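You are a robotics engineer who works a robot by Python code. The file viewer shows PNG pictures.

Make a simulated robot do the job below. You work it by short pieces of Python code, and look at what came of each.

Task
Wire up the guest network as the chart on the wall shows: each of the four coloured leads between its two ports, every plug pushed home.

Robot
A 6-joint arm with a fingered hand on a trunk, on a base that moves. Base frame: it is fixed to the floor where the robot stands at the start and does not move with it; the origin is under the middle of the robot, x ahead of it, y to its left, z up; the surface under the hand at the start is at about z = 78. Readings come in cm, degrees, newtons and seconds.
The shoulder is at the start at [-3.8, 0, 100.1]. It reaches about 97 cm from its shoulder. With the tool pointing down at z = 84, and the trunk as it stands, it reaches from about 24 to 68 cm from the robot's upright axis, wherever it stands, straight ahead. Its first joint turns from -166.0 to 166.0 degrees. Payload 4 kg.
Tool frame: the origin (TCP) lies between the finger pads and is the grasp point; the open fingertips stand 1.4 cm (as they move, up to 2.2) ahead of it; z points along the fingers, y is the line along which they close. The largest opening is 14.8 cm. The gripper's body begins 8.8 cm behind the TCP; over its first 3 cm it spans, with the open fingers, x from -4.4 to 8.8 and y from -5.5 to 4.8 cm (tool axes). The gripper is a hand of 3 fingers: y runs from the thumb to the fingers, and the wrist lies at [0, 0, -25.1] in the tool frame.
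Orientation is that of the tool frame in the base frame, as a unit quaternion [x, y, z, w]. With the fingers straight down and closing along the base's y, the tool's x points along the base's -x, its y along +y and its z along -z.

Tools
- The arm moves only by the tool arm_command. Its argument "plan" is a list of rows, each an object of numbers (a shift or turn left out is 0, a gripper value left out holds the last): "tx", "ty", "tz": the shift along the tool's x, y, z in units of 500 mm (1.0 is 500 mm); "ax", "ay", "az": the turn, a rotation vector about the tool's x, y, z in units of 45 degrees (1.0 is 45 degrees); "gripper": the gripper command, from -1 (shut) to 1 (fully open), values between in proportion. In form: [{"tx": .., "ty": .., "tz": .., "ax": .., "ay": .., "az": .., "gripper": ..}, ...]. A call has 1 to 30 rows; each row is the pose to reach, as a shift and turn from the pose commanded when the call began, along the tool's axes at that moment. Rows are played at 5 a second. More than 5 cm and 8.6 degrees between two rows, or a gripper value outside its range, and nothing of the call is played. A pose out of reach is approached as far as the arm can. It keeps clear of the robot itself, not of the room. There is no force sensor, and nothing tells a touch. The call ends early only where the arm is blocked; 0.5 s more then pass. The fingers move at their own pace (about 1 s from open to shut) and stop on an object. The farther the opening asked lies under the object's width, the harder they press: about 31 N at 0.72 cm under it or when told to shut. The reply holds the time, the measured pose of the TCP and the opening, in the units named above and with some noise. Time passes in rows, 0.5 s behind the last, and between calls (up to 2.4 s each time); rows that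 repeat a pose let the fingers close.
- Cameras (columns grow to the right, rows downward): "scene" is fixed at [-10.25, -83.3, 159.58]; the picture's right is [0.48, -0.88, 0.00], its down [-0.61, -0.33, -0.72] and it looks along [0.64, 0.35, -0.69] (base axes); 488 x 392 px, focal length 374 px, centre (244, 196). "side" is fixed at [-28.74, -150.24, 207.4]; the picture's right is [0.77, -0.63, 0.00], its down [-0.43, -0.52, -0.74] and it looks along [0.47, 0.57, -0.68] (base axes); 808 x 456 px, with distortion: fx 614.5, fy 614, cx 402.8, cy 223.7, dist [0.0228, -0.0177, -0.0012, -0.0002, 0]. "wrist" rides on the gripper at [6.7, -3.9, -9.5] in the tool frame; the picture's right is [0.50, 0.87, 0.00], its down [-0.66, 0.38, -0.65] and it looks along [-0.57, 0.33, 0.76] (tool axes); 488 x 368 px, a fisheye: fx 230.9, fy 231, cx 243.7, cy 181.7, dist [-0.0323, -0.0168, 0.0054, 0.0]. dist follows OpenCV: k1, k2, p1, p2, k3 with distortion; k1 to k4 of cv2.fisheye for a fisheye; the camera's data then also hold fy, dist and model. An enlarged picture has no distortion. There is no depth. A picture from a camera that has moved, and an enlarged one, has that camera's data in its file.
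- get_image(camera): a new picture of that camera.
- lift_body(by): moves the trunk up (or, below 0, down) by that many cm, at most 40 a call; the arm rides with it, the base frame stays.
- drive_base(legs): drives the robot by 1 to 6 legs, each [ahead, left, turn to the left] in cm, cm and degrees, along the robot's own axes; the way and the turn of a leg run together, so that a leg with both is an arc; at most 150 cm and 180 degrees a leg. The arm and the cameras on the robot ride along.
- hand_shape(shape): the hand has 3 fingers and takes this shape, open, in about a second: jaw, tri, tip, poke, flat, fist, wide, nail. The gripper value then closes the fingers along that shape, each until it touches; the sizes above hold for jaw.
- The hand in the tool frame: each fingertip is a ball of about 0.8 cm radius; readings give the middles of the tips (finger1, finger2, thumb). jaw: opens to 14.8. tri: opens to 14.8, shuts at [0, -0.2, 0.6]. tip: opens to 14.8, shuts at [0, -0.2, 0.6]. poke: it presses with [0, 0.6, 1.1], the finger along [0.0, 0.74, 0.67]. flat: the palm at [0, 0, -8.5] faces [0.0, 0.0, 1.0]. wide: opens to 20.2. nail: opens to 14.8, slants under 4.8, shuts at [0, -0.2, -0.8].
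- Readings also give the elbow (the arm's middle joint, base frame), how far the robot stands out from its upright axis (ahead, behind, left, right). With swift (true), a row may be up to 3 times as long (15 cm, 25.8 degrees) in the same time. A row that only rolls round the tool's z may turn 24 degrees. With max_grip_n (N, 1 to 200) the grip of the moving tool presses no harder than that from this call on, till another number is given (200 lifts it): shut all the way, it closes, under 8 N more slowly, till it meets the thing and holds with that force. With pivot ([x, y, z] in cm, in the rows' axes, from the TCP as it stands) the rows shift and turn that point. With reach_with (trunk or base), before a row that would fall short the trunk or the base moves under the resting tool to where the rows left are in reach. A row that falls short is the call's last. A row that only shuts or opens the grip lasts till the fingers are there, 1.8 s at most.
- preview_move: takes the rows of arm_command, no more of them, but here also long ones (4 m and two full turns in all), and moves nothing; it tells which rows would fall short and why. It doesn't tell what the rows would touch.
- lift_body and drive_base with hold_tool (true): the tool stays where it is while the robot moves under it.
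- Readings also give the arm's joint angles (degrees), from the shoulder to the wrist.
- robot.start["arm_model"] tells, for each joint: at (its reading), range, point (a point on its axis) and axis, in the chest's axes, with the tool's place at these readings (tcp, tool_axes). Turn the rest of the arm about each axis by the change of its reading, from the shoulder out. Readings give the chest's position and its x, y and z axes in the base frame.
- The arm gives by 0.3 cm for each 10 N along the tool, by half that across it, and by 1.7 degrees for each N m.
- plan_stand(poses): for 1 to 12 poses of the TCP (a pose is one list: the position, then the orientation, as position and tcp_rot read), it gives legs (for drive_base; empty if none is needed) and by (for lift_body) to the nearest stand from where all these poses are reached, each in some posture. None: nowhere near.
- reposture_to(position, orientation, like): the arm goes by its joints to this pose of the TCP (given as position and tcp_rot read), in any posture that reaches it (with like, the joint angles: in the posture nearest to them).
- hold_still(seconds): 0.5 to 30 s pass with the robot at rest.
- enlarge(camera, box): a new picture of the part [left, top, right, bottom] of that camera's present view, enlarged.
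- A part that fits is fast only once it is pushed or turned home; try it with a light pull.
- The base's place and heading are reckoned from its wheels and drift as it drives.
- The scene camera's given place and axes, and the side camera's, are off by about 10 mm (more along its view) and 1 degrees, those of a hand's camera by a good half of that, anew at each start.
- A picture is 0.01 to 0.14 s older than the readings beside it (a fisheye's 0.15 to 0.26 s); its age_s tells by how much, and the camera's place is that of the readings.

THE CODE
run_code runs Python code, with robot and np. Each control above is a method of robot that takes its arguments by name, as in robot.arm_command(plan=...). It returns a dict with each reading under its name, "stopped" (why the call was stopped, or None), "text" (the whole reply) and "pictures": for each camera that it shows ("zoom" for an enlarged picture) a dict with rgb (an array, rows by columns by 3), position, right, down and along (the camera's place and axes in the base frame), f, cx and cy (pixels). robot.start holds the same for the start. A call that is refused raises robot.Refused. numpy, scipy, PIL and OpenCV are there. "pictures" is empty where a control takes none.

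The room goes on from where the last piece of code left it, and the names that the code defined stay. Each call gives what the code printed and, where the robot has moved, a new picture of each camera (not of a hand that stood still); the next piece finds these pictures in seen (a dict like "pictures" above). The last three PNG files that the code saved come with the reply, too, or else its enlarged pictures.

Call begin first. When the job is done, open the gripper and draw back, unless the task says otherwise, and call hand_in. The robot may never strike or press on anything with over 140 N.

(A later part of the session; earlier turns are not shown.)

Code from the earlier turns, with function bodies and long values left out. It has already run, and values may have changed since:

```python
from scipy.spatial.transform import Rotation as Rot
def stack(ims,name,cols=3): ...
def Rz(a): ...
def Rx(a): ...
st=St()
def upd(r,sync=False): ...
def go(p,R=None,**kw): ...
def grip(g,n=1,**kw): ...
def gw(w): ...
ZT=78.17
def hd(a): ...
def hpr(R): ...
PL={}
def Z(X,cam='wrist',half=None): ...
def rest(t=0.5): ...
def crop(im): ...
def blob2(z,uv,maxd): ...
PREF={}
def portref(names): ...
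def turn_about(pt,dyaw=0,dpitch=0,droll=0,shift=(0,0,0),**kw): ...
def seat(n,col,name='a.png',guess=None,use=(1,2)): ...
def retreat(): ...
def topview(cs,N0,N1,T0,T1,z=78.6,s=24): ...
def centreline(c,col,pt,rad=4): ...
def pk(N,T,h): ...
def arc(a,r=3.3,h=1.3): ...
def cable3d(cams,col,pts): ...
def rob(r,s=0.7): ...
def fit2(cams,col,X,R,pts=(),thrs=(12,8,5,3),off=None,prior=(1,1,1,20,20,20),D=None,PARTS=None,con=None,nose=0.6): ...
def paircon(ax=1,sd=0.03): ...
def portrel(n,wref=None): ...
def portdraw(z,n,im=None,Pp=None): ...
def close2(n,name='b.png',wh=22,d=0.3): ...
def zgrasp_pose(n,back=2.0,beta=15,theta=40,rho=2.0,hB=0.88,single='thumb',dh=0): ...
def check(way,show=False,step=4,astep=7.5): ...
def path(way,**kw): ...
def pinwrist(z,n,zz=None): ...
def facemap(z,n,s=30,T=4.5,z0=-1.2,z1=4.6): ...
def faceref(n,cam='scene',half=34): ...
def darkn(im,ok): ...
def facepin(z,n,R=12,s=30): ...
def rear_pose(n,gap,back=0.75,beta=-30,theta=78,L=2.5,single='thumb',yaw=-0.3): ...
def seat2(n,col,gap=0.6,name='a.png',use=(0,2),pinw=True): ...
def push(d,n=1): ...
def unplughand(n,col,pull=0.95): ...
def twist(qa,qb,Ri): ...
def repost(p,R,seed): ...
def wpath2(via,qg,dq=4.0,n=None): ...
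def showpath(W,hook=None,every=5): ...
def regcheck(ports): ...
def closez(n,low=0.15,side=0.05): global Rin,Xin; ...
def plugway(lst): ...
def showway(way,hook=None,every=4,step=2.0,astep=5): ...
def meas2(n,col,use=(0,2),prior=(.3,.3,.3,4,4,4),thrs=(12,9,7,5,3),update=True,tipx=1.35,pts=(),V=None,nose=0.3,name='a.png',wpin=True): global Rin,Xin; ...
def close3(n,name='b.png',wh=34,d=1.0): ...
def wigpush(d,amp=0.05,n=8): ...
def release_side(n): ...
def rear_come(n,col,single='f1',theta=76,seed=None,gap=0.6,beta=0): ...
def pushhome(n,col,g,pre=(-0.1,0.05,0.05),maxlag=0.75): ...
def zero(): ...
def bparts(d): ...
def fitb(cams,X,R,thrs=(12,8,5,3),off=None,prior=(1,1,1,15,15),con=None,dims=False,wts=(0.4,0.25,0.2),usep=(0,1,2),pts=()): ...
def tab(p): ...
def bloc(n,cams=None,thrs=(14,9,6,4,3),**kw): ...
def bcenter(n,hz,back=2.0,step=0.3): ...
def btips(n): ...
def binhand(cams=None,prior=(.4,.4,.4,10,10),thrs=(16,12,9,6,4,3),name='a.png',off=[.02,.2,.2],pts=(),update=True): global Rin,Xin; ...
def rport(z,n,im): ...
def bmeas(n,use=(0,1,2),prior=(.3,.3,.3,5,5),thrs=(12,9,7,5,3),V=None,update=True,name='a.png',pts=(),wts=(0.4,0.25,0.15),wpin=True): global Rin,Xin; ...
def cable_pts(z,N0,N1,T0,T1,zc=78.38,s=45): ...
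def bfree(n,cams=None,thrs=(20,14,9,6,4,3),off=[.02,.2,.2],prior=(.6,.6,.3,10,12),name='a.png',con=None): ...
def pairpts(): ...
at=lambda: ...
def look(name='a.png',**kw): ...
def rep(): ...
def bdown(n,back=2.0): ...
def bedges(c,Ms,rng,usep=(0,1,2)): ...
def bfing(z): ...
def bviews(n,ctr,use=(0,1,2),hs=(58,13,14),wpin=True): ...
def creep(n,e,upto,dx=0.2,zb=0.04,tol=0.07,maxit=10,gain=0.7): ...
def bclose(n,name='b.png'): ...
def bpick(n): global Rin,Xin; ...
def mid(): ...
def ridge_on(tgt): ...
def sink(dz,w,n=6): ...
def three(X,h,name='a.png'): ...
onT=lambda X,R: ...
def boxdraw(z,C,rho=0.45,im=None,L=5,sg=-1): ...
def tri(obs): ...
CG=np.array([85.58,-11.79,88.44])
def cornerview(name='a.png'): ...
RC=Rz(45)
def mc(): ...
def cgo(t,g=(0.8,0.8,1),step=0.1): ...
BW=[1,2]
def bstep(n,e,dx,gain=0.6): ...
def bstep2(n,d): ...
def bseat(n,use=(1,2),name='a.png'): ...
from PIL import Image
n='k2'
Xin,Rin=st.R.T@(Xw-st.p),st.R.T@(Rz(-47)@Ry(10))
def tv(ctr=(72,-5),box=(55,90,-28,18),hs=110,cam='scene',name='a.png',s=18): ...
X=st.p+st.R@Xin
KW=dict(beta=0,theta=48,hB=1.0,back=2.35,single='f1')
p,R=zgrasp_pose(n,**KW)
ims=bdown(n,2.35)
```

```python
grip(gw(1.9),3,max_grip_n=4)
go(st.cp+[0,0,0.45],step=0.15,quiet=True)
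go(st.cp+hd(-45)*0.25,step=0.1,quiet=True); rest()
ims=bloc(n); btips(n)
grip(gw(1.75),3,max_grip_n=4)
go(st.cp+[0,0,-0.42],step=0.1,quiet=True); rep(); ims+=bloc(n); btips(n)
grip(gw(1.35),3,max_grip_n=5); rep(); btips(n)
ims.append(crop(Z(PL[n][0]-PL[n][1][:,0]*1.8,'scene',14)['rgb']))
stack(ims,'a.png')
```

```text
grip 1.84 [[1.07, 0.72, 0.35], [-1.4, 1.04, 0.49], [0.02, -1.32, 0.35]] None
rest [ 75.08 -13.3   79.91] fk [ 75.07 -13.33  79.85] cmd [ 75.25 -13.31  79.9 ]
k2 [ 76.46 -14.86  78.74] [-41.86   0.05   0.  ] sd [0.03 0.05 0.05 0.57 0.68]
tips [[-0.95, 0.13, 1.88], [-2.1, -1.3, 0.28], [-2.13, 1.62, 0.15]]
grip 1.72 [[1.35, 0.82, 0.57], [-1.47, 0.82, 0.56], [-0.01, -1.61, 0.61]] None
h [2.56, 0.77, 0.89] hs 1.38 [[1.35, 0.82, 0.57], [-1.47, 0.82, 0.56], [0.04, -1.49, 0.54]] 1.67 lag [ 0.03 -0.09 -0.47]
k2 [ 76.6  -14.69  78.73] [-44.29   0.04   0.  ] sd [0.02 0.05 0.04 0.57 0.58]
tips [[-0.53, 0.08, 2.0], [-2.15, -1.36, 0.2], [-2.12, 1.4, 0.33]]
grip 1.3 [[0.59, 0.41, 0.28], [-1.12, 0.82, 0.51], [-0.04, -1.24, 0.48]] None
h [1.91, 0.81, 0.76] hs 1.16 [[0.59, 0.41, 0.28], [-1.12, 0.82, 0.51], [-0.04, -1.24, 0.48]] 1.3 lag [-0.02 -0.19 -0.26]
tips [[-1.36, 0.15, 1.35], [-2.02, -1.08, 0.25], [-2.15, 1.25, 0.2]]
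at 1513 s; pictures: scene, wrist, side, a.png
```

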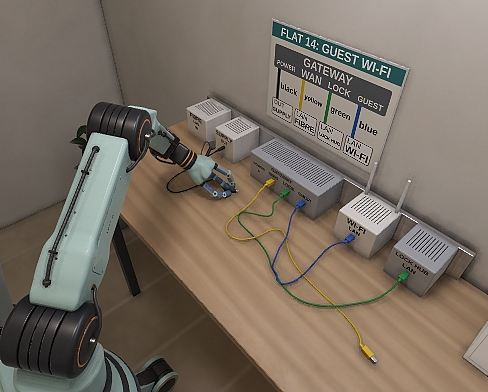

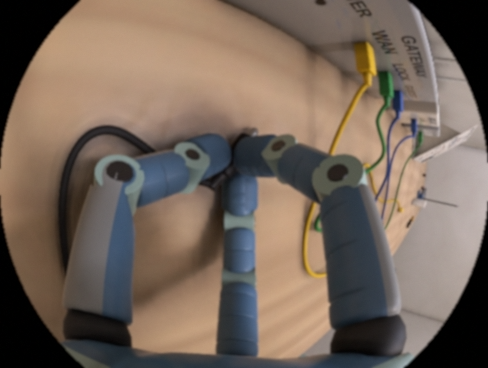

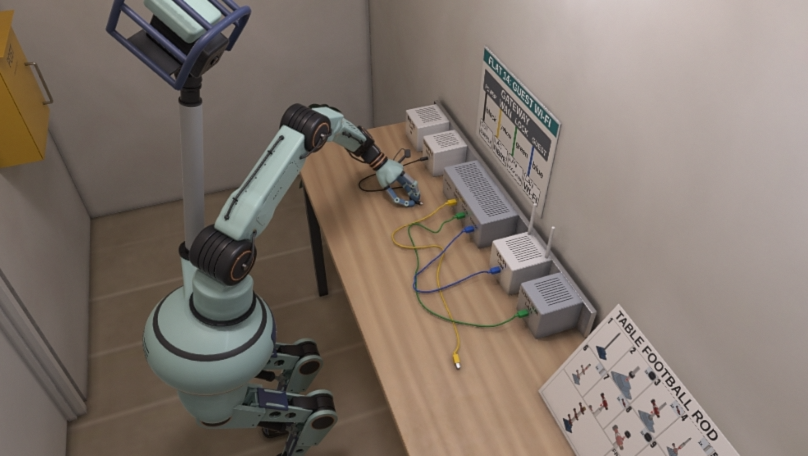

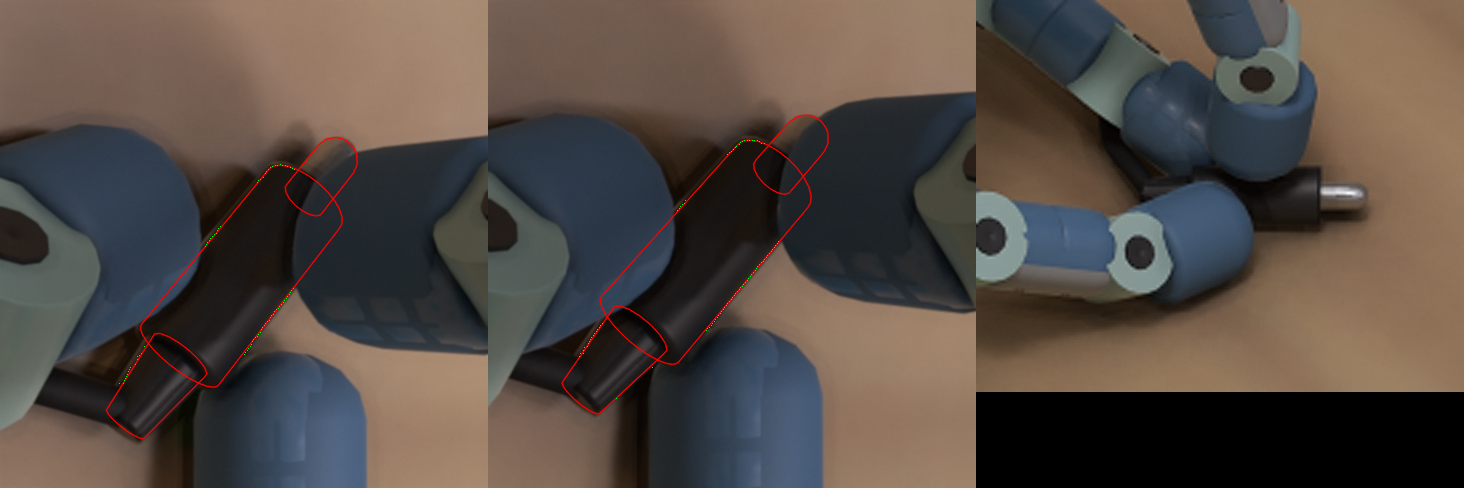

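```python
grip(gw(0.95),3,max_grip_n=5); rep()
X,Rp=PL[n]; Xin,Rin=st.R.T@(X-st.p),st.R.T@Rp
grip(gw(0.8),3,max_grip_n=5); rep()
go(st.cp+[0,0,1.3],step=0.15,quiet=True); rep()
BW[:]=[1,2]; look()
```

```text
grip 1.34 [[0.59, 0.41, 0.28], [-1.12, 0.82, 0.51], [0.03, -1.18, 0.37]] None
h [1.9, 0.81, 0.89] hs 1.16 [[0.59, 0.41, 0.28], [-1.12, 0.82, 0.51], [0.03, -1.18, 0.37]] 1.34 lag [-0.03 -0.17 -0.25]
grip 1.33 [[0.59, 0.41, 0.28], [-1.12, 0.82, 0.51], [0.03, -1.18, 0.37]] None
h [1.9, 0.81, 0.89] hs 1.16 [[0.59, 0.41, 0.28], [-1.12, 0.82, 0.51], [0.03, -1.18, 0.37]] 1.33 lag [-0.03 -0.17 -0.25]
h [2.97, 1.64, 1.75] hs 1.18 [[0.81, 0.5, 0.43], [-1.19, 0.73, 0.64], [0.04, -1.29, 0.52]] 1.35 lag [0.03 0.07 0.05]
in hand [0.3  0.35 2.34] world [ 76.58 -14.88  79.48] [-44.22   3.53  -0.05] sd [0.06 0.04 0.12 0.97 0.74] off [[0.0, 0.0, 0.0], [-0.17, 0.01, -0.01], [-0.16, -0.02, -0.23]]
 tips [[-1.16, 0.12, 1.6], [-1.99, -1.1, 0.21], [-2.09, 1.26, 0.31]]
at 1516 s; pictures: scene, wrist, side, a.png
```

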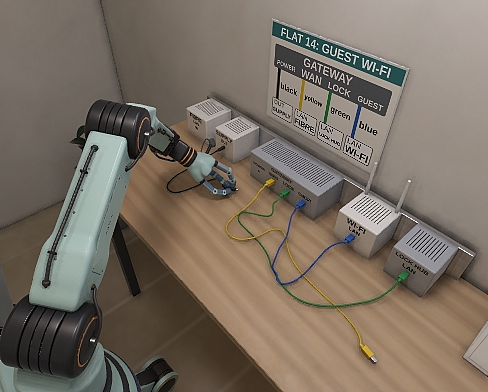

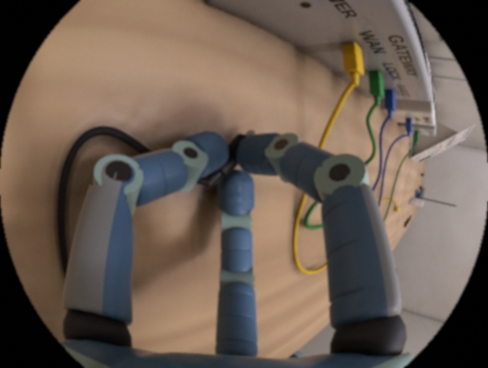

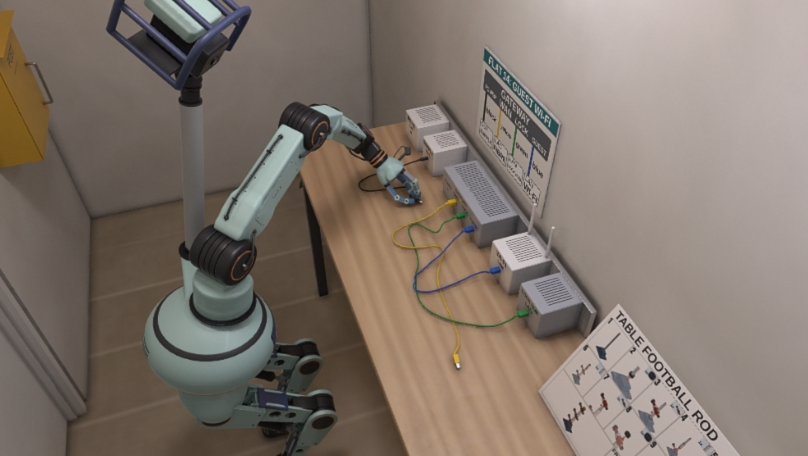

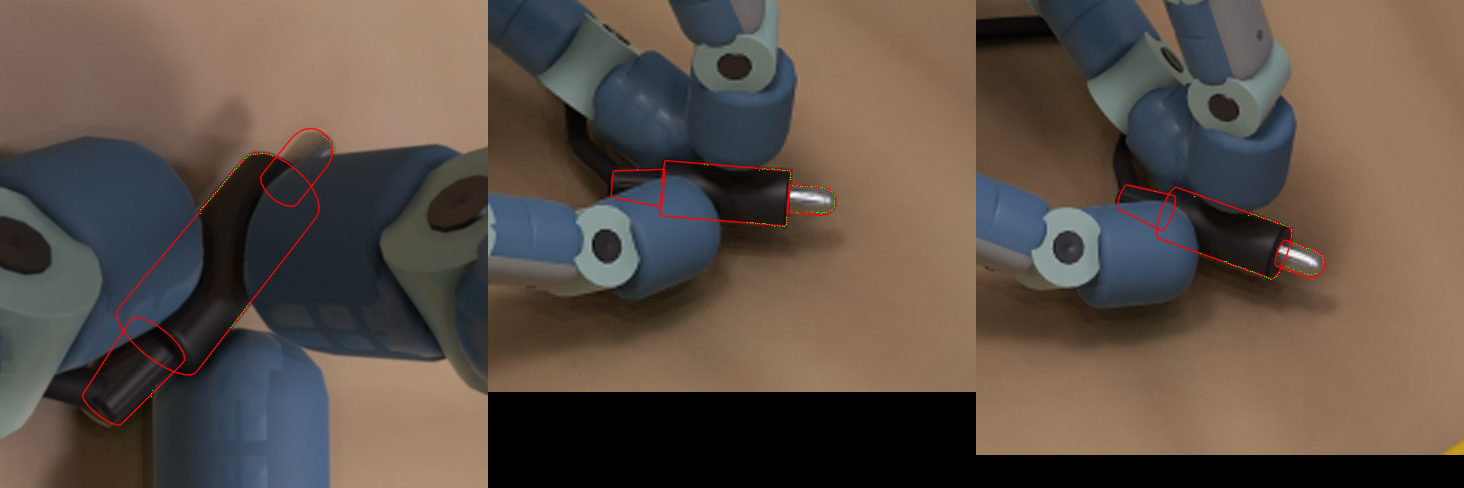

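```python
Rin=Rin@Rx(-hpr(st.R@Rin)[2])
path(plugway([([77.5,-11,81.5],-45,2,0)]),step=0.6,astep=2.5); rep(); look(name='b.png')
Rin=Rin@Rx(-hpr(st.R@Rin)[2]); th=np.degrees(np.arcsin(Rin[2,0])); print('theta',th)
```

```text
at [76.06 -9.65 82.81] err [-0.08 -0.2   0.11] [-0.31  0.42  0.08] w 1.37 j [-44.0, 48.8, 0.0, 70.2, 116.3, -69.0, 0.0]
h [5.08, 3.84, 3.82] hs 1.20 [[0.81, 0.5, 0.43], [-1.21, 0.75, 0.48], [0.04, -1.29, 0.52]] 1.37 lag [ 0.08  0.2  -0.11]
in hand [0.34 0.33 2.33] world [ 77.45 -11.18  81.63] [-44.59   1.39  -0.51] sd [0.06 0.03 0.11 0.74 0.52] off [[0.0, 0.0, 0.0], [-0.07, -0.01, -0.01], [-0.05, -0.05, -0.26]]
 tips [[-1.16, 0.09, 1.59], [-2.14, -1.16, 0.31], [-2.09, 1.23, 0.32]]
theta 50.48783739185182
at 1518 s; pictures: scene, wrist, side, b.png
```

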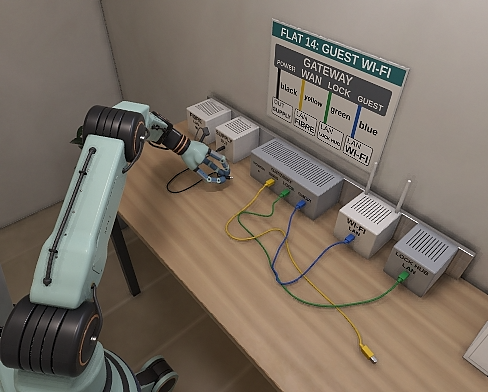

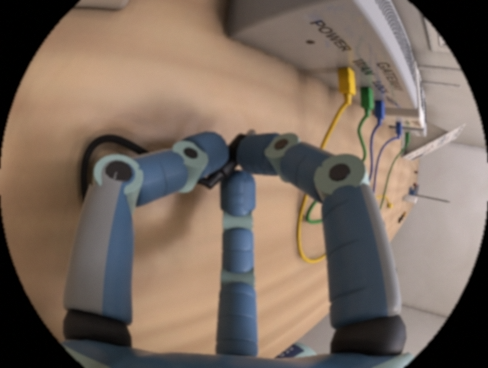

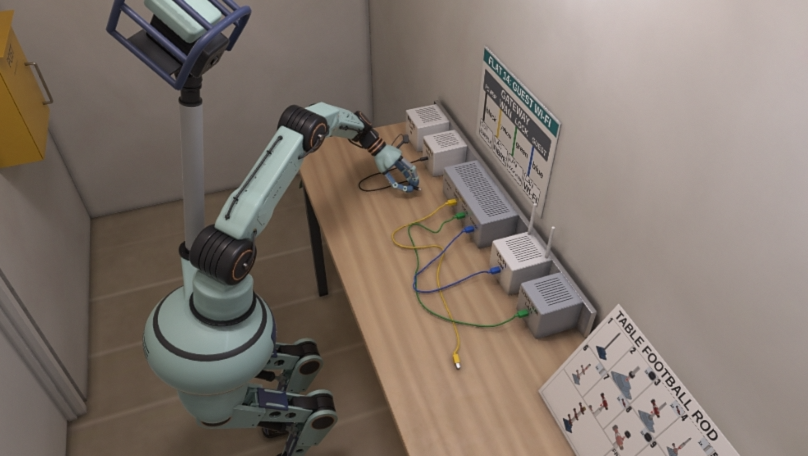

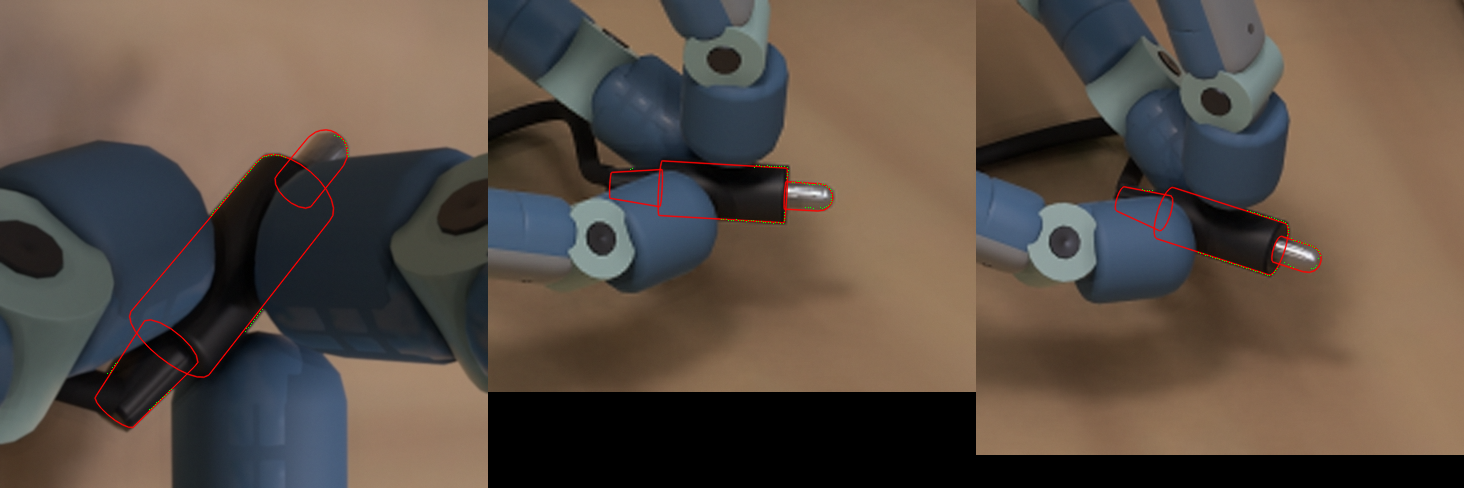

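```python
Xc=CG+hd(-45)*2.2+[0,0,0.55]
way=plugway([([77.8,-9.3,84],-45,0,0),([80.3,-7.8,89.8],-45,-2,0),(Xc+[0.15,0.15,1.5],-45,-3,0)])
path(way,step=0.8,astep=2.5); rest(); print('mc',mc()); rep()
cgo([0.3,0,1.3]); cornerview()
```

```text
at [ 85.79 -11.56  91.5 ] err [-0.06  0.04 -0.01] [-0.    0.18 -0.26] w 1.31 j [-39.1, 56.1, 0.0, 41.0, 117.4, -76.9, -21.2]
rest [ 85.77 -11.54  91.51] fk [ 85.83 -11.54  91.38] cmd [ 85.85 -11.6   91.51]
mc [0.03 0.11 2.28]
h [13.94, 12.53, 12.58] hs 1.19 [[0.87, 0.54, 0.37], [-1.23, 0.87, 0.56], [0.02, -1.15, 0.5]] 1.31 lag [ 0.07 -0.05 -0.  ]
mc [0.46 0.06 1.36] h [13.02, 11.61, 11.66] hs 1.19 [[0.87, 0.54, 0.37], [-1.23, 0.87, 0.56], [0.02, -1.15, 0.5]] 1.31 lag [-0.11  0.08 -0.06]
at 1528 s; pictures: scene, wrist, side, a.png
```

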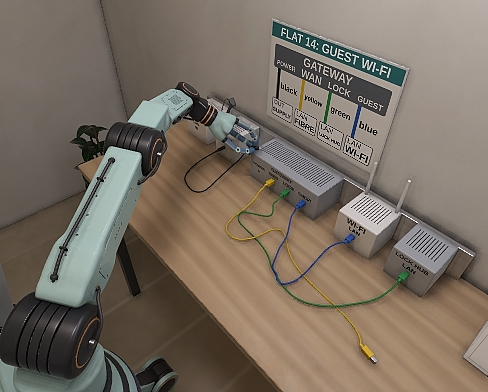

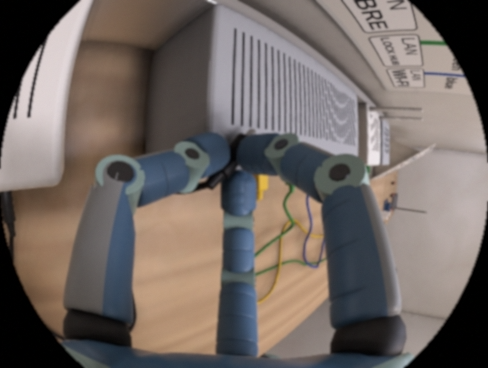

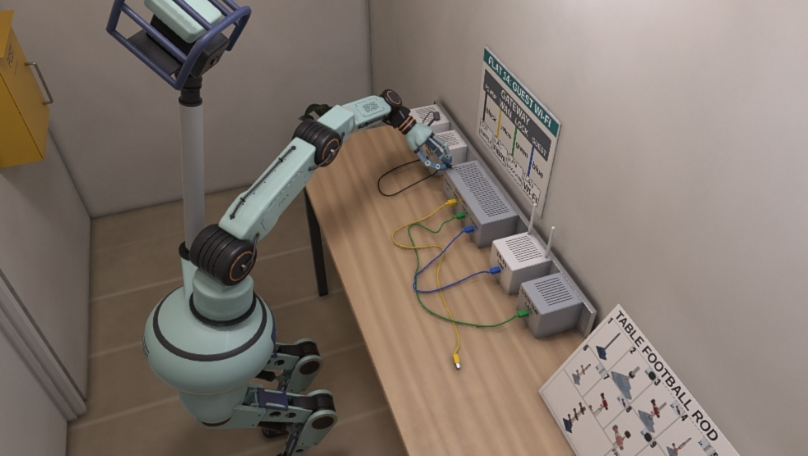

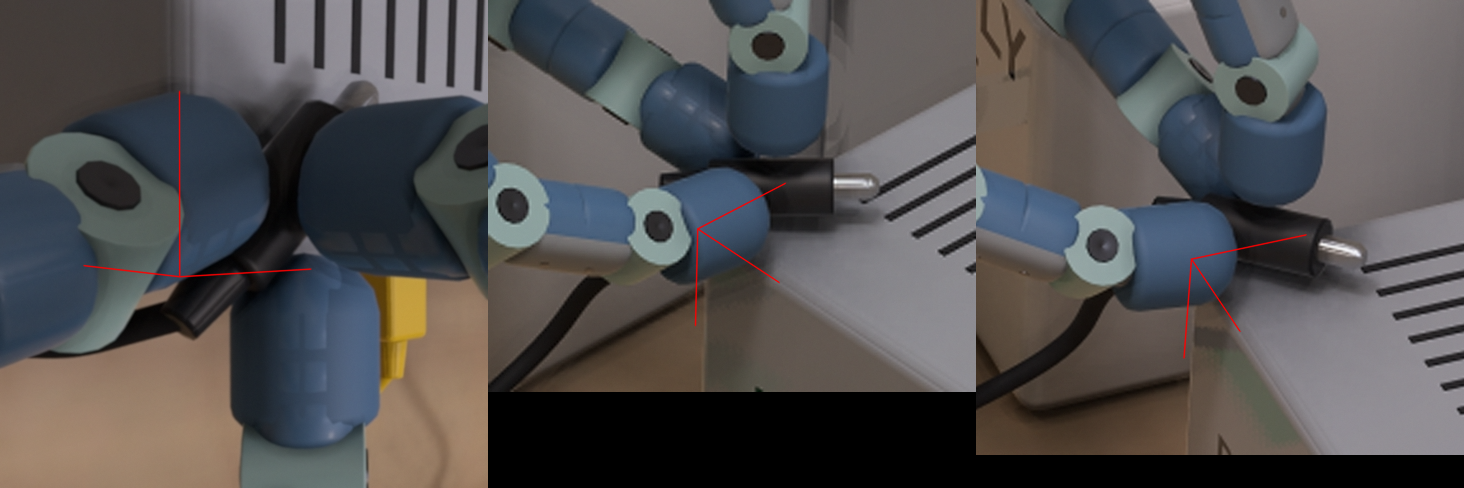

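```python
cgo([0.3,0.02,0.9],g=(.5,.5,1)); cgo([0.3,0.03,0.5],g=(.5,.5,1)); cornerview()
```

```text
mc [0.29 0.08 0.92] h [12.35, 11.16, 11.22] hs 1.13 [[0.56, 0.36, 0.28], [-1.15, 0.79, 0.6], [0.02, -1.15, 0.5]] 1.2 lag [-0.01  0.01 -0.08]
mc [ 0.28 -0.02  0.96] h [12.25, 11.23, 11.23] hs 1.15 [[0.56, 0.36, 0.28], [-1.06, 0.9, 0.5], [0.03, -1.12, 0.35]] 1.18 lag [-0.01  0.06 -0.4 ]
at 1531 s; pictures: scene, wrist, side, a.png
```

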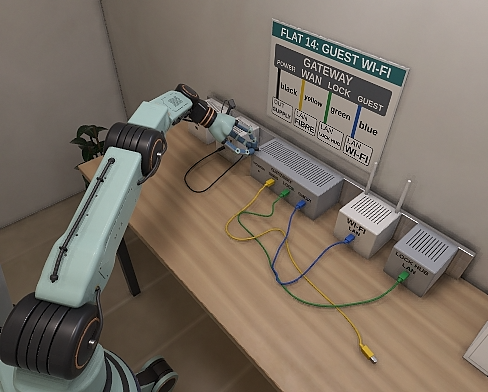

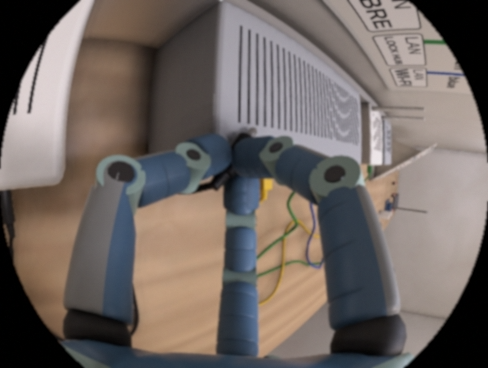

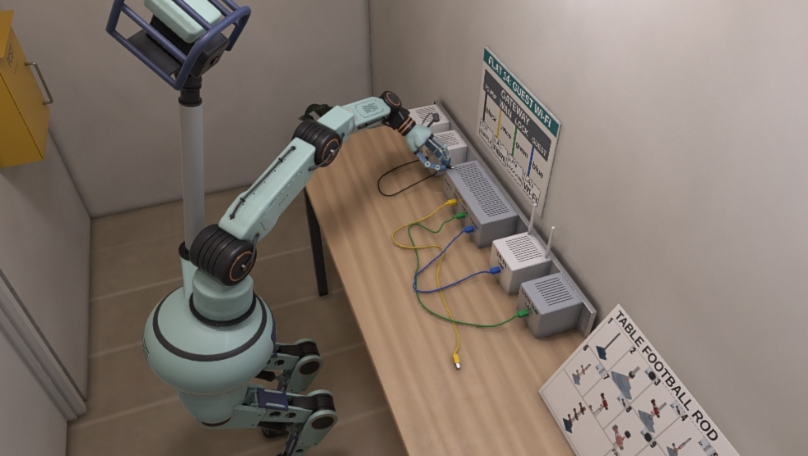

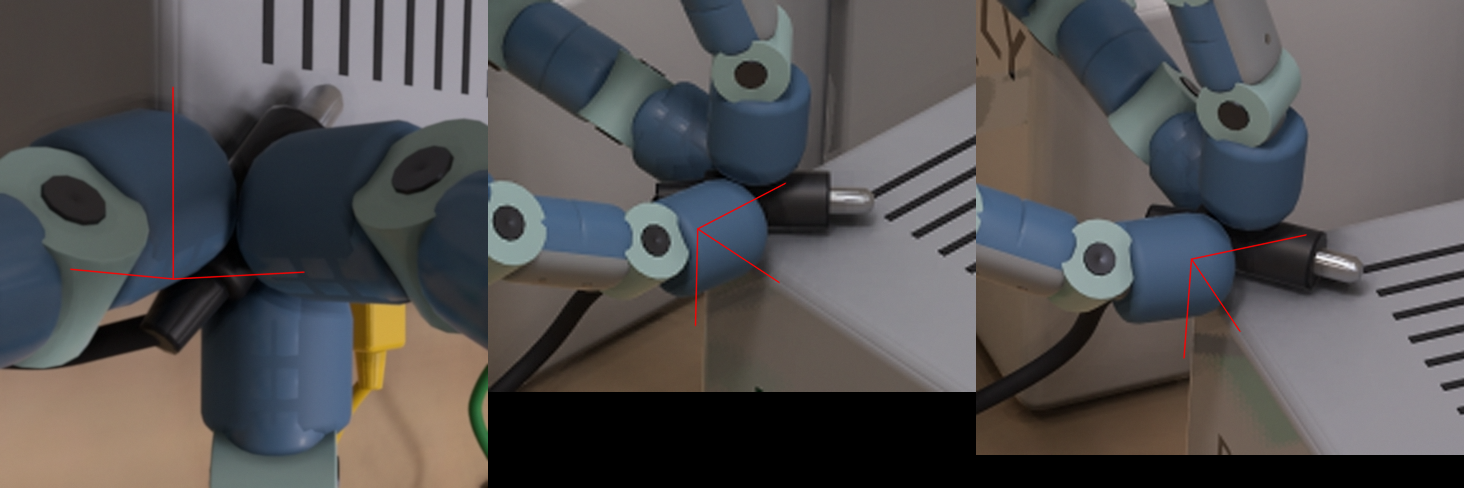

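```python
go(st.cp+[0,0,-0.13],step=0.1,quiet=True); rep()
grip(gw(1.95),4,max_grip_n=4); print('mc',mc()); rep(); cornerview()
```

```text
h [12.2, 11.24, 11.18] hs 1.14 [[0.56, 0.36, 0.28], [-0.97, 0.93, 0.52], [0.03, -1.12, 0.35]] 1.16 lag [ 0.01  0.03 -0.48]
grip 1.89 [[0.94, 0.66, 0.22], [-0.89, 1.11, 0.35], [0.06, -1.42, 0.49]] None
mc [0.36 0.11 0.62]
h [12.28, 11.14, 10.65] hs 1.35 [[0.94, 0.66, 0.22], [-0.89, 1.11, 0.35], [0.06, -1.42, 0.49]] 1.89 lag [-0.08  0.07 -0.14]
at 1534 s; pictures: scene, wrist, side, a.png
```

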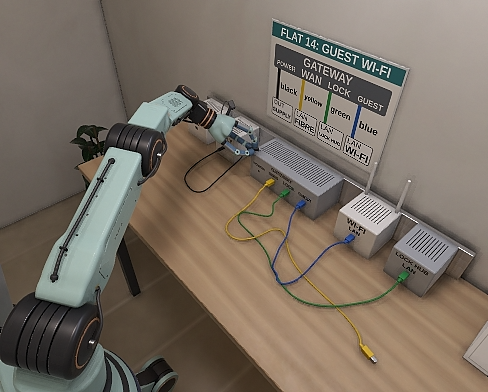

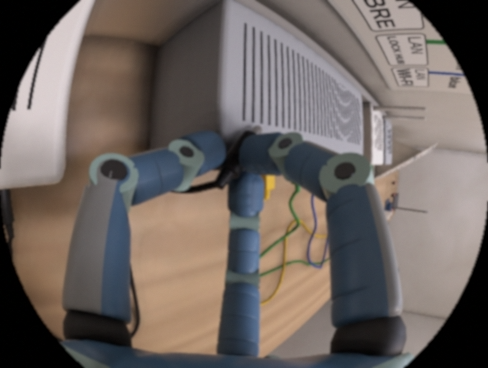

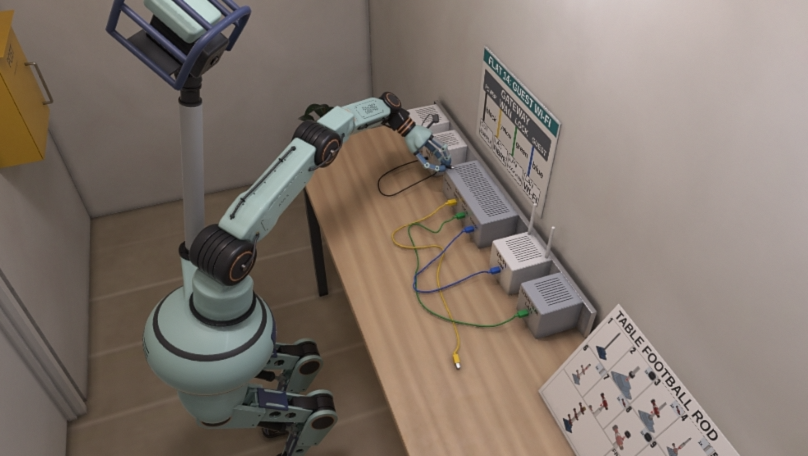

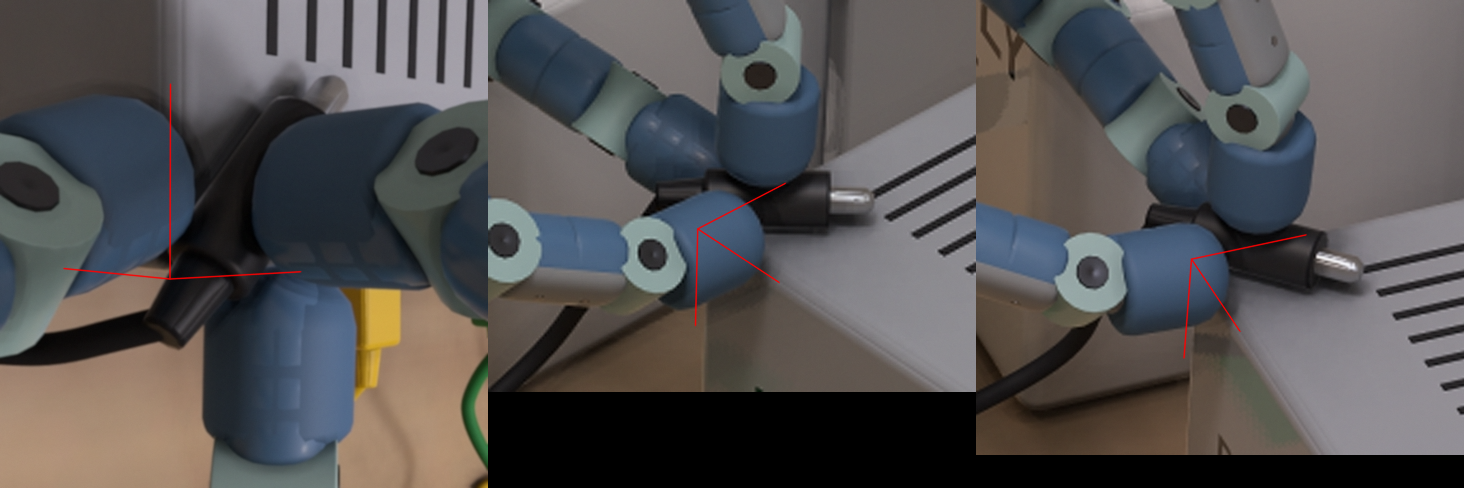

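```python
go(st.cp+RC.T@np.array([-0.1,-0.14,-0.12]),step=0.08,quiet=True); rep(); print('mc',mc())
sink(0.1,2.15,n=3); upd(robot.hold_still(seconds=0.5)); rep(); print('mc',mc()); cornerview()
```

```text
h [12.16, 10.39, 10.53] hs 1.48 [[1.12, 0.59, 0.37], [-1.52, 1.08, 0.66], [0.06, -1.42, 0.49]] 1.94 lag [ 0.14  0.03 -0.14]
mc [ 0.05 -0.31  0.19]
h [12.4, 10.48, 10.47] hs 1.51 [[1.25, 0.69, 0.27], [-1.45, 1.1, 0.66], [-0.02, -1.56, 0.47]] 2.07 lag [ 0.04 -0.04 -0.28]
h [12.32, 10.5, 10.49] hs 1.51 [[1.13, 0.72, 0.32], [-1.45, 1.1, 0.66], [-0.02, -1.56, 0.47]] 2.05 lag [ 0.04 -0.05 -0.3 ]
mc [ 0.03 -0.12  0.22]
at 1536 s; pictures: scene, wrist, side, a.png
```

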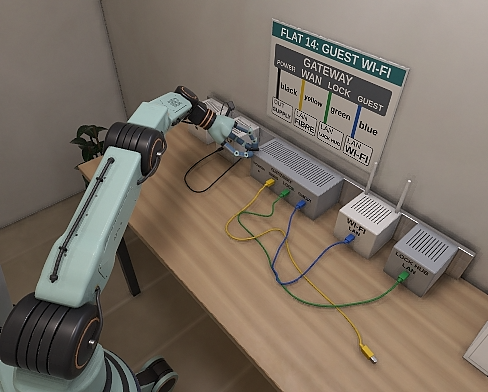

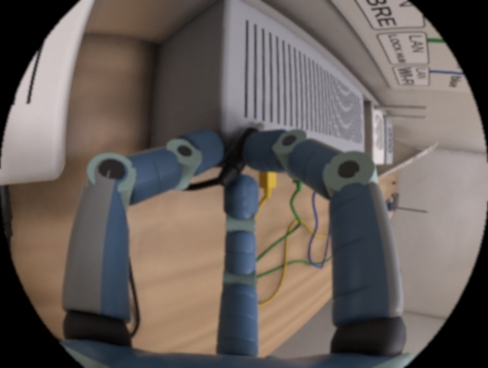

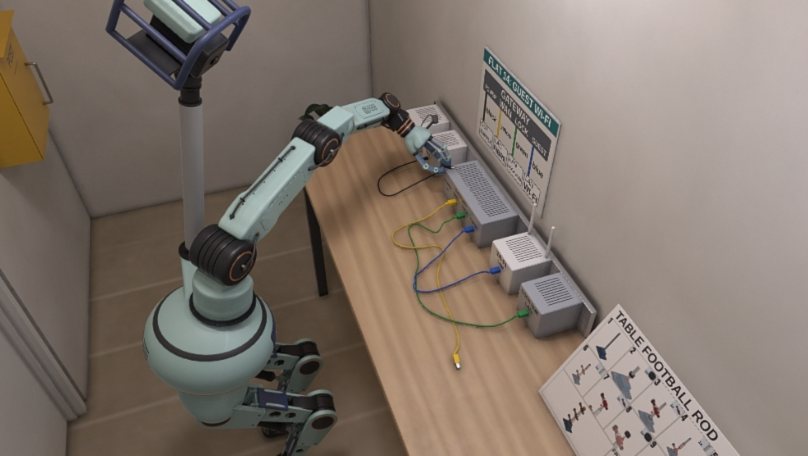

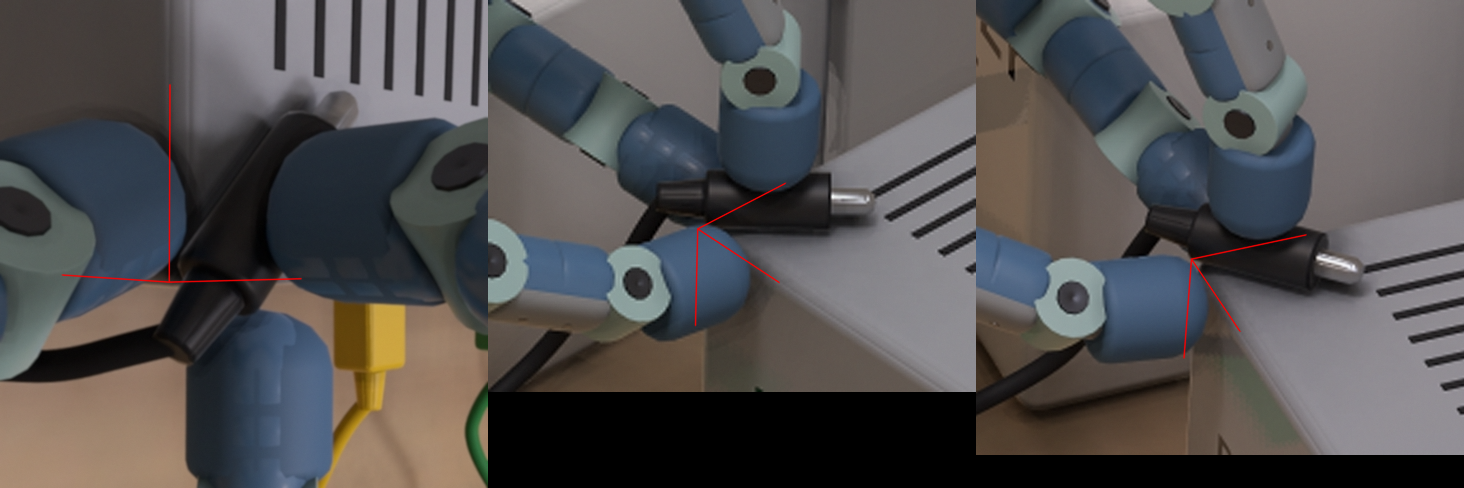

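```python
go(st.cp+RC.T@np.array([0.15,0.1,0.04]),step=0.08,quiet=True); rep(); print('mc',mc())
sink(0.0,1.4,n=3); print('mc',mc())
grip(gw(0.8),3,max_grip_n=7); rep(); print('mc',mc()); cornerview()
```

```text
h [12.21, 10.47, 10.47] hs 1.51 [[1.04, 0.62, 0.3], [-1.45, 1.1, 0.66], [-0.02, -1.56, 0.47]] 2.01 lag [ 0.12 -0.01 -0.24]
mc [ 0.15 -0.12  0.2 ]
h [12.01, 10.52, 10.29] hs 1.20 [[1.15, 0.66, 0.49], [-1.07, 0.7, 0.46], [-0.06, -1.48, 0.5]] 1.97 lag [ 0.03 -0.02 -0.07]
mc [0.18 0.18 0.13]
grip 1.98 [[1.17, 0.79, 0.38], [-1.07, 0.7, 0.46], [0.03, -1.36, 0.43]] None
h [12.15, 10.52, 10.44] hs 1.17 [[1.17, 0.79, 0.38], [-1.07, 0.7, 0.46], [0.03, -1.36, 0.43]] 1.98 lag [ 0.04 -0.   -0.07]
mc [0.2  0.14 0.21]
at 1539 s; pictures: scene, wrist, side, a.png
```

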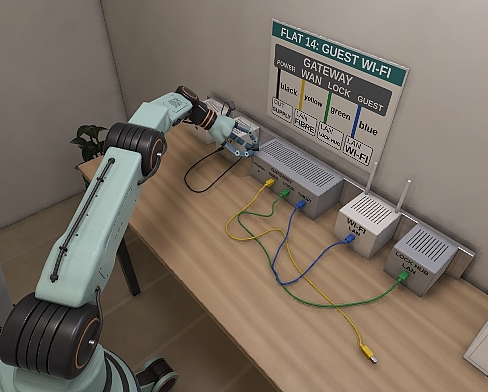

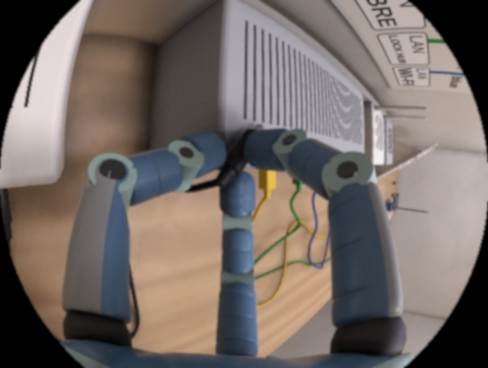

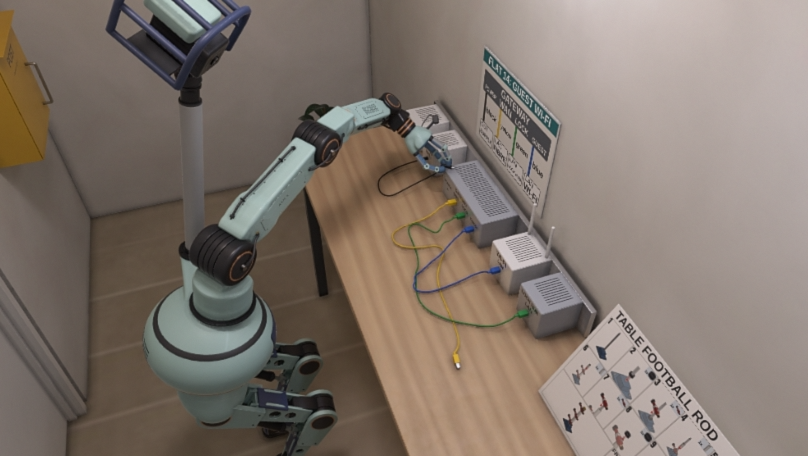

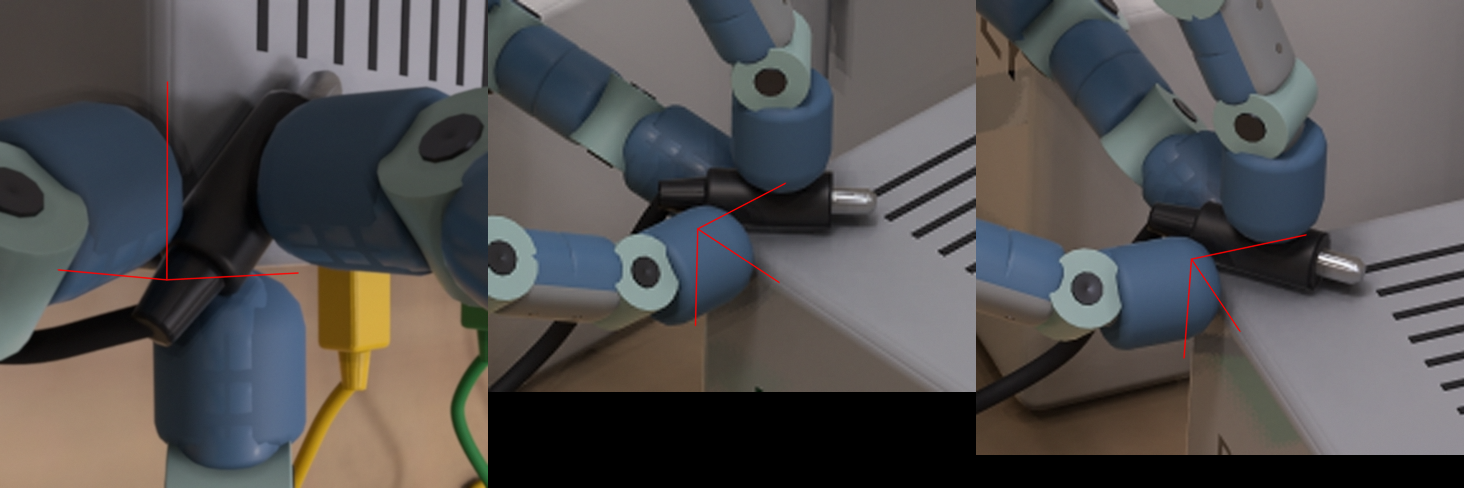

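```python
grip(gw(1.7),2,max_grip_n=4)
go(st.cp+RC.T@np.array([0.2,-0.06,0.14]),step=0.08,quiet=True); rep(); print('mc',mc())
grip(gw(0.8),3,max_grip_n=7); rep(); print('mc',mc()); cornerview()
```

```text
grip 1.92 [[1.17, 0.79, 0.38], [-1.07, 0.7, 0.46], [0.03, -1.36, 0.43]] None
h [12.25, 10.55, 10.45] hs 1.29 [[1.17, 0.79, 0.38], [-1.27, 0.71, 0.36], [0.01, -1.52, 0.45]] 1.91 lag [ 0.19  0.03 -0.03]
mc [ 0.2  -0.05  0.23]
grip 1.93 [[1.04, 0.68, 0.4], [-1.17, 0.61, 0.41], [-0.01, -1.47, 0.39]] None
h [12.11, 10.56, 10.5] hs 1.19 [[1.04, 0.68, 0.4], [-1.17, 0.61, 0.41], [-0.01, -1.47, 0.39]] 1.93 lag [ 0.19  0.05 -0.04]
mc [ 0.23 -0.02  0.26]
at 1542 s; pictures: scene, wrist, side, a.png
```

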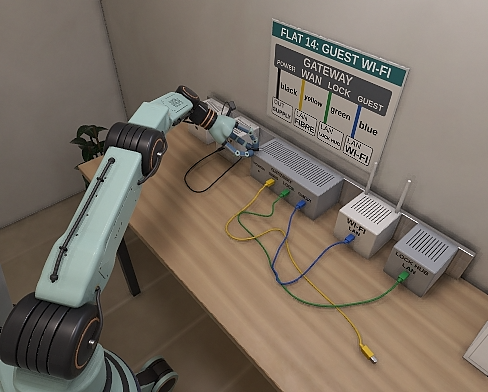

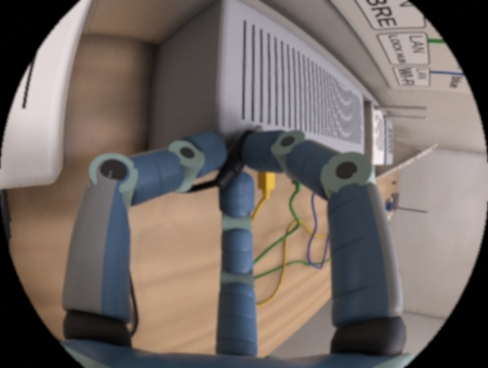

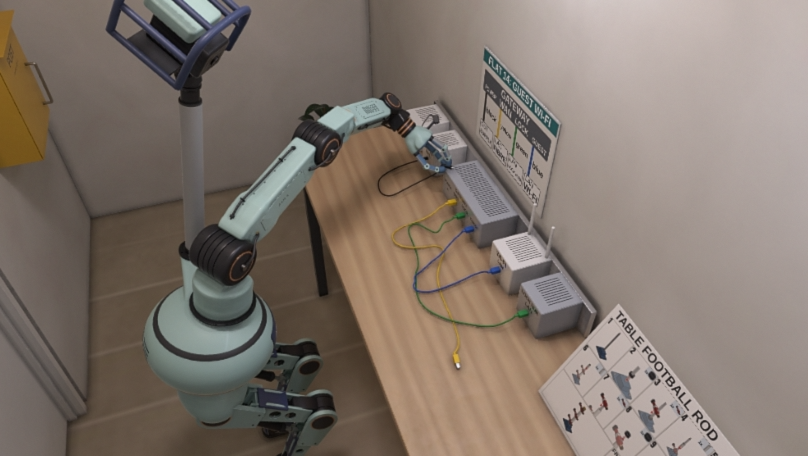

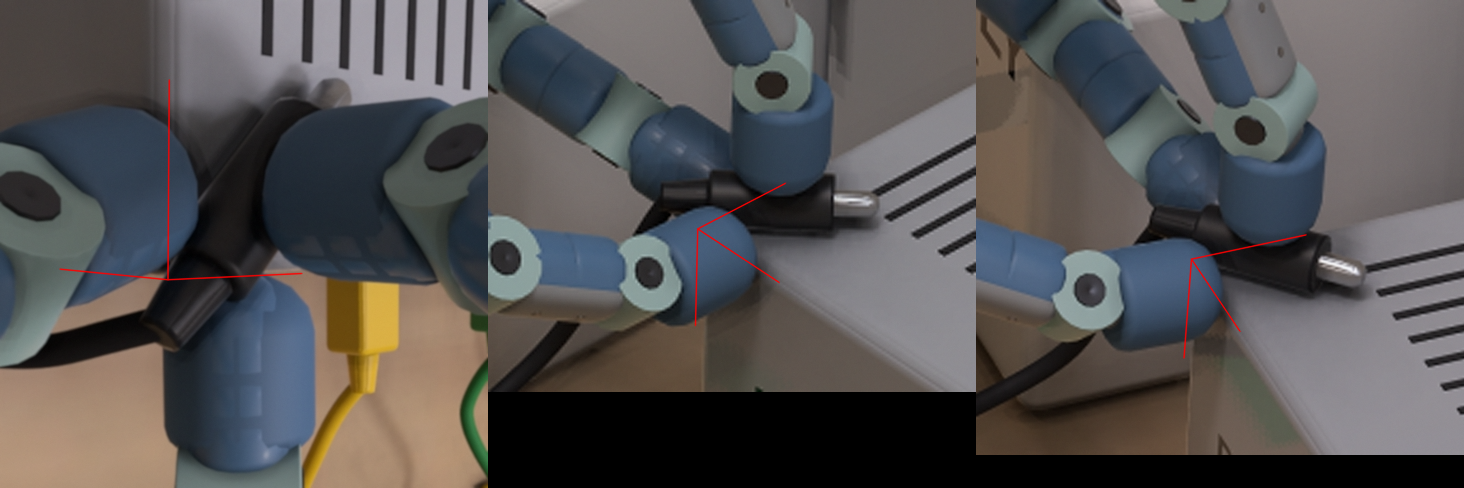

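```python
sink(0.12,2.15,n=3); print('mc',mc())
piv=pairpts()[0]-[0,0,0.7]
ax=np.array([np.sin(np.radians(45)),np.cos(np.radians(45)),0])   # left of heading -45
dR=Rot.from_rotvec(-ax*np.radians(5)).as_matrix()
print('check nose up',dR@hd(-45))
pn=piv+dR@(st.cp-piv)+hd(-45)*(-0.55)
go(pn,dR@st.cR,step=0.08,astep=1,quiet=True); upd(robot.hold_still(seconds=0.5)); rep(); print('mc',mc()); cornerview()
```

```text
h [12.33, 10.68, 10.51] hs 1.29 [[1.26, 0.72, 0.37], [-1.24, 0.77, 0.31], [-0.05, -1.52, 0.35]] 2.17 lag [ 0.02  0.08 -0.2 ]
mc [0.3  0.01 0.32]
check nose up [ 0.7  -0.7   0.09]
h [12.18, 10.39, 10.22] hs 1.29 [[1.3, 0.73, 0.38], [-1.24, 0.77, 0.31], [-0.05, -1.52, 0.35]] 2.12 lag [ 0.19  0.02 -0.03]
mc [-0.31 -0.07  0.03]
at 1545 s; pictures: scene, wrist, side, a.png
```

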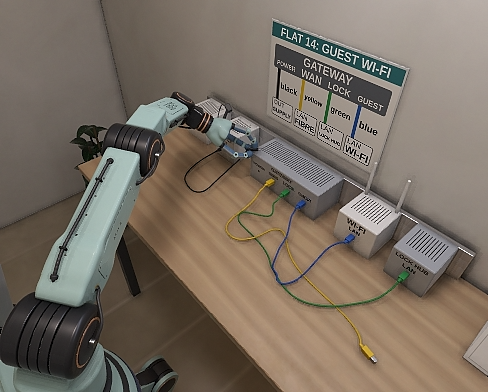

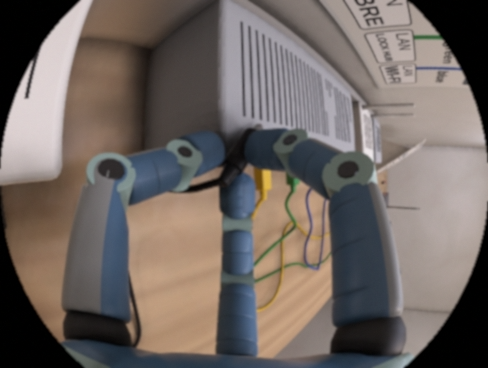

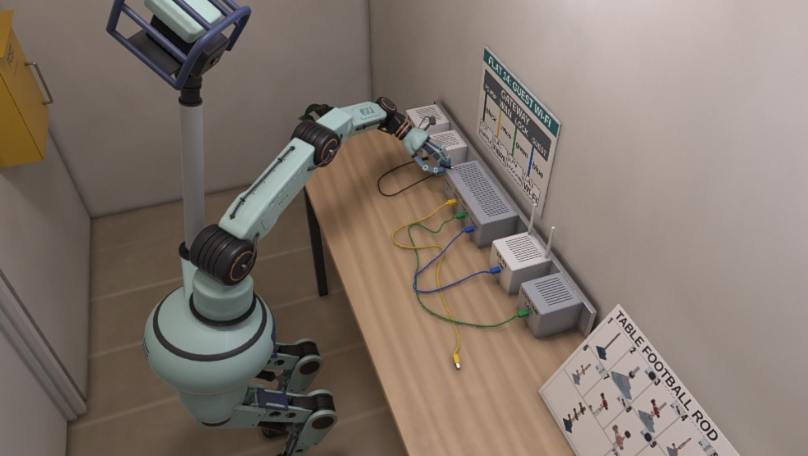

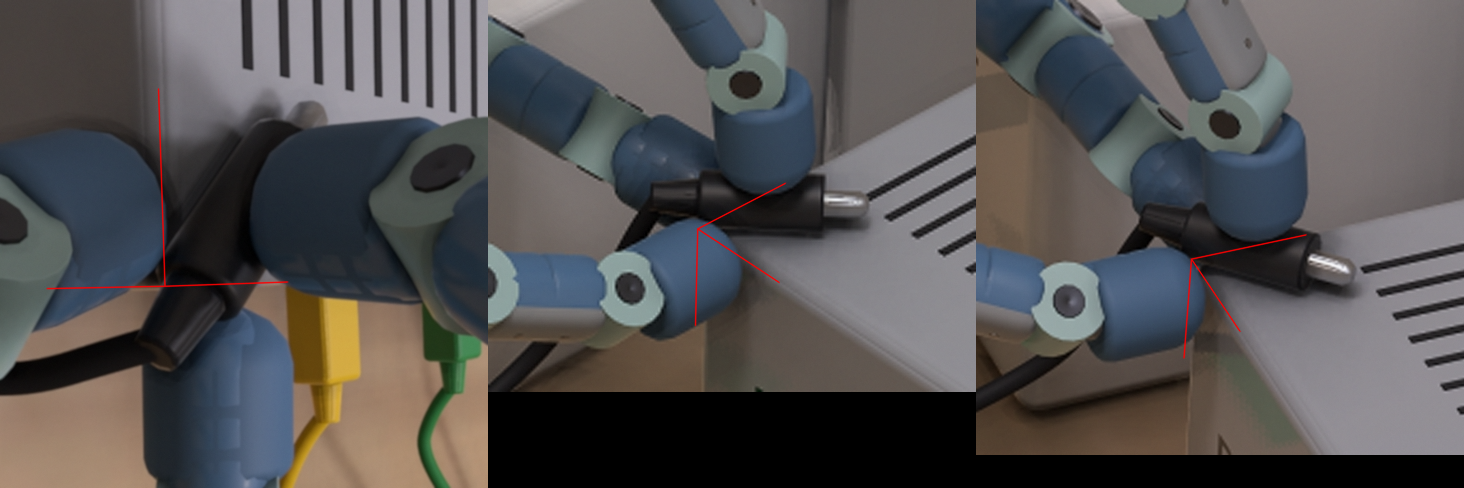

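```python
go(st.cp+[0,0,0.16],step=0.08,quiet=True); rep()
go(st.cp+RC.T@np.array([0.45,0.04,0.03]),step=0.08,quiet=True); upd(robot.hold_still(seconds=0.5)); rep(); print('mc',mc()); cornerview()
```

```text
h [12.07, 10.55, 10.38] hs 1.29 [[1.03, 0.64, 0.43], [-1.24, 0.77, 0.31], [-0.05, -1.52, 0.35]] 2.11 lag [ 0.06  0.17 -0.03]
h [12.35, 10.54, 10.54] hs 1.26 [[1.16, 0.69, 0.43], [-1.36, 0.63, 0.35], [-0.05, -1.52, 0.35]] 2.14 lag [ 0.15  0.05 -0.16]
mc [ 0.16 -0.    0.27]
at 1548 s; pictures: scene, wrist, side, a.png
```

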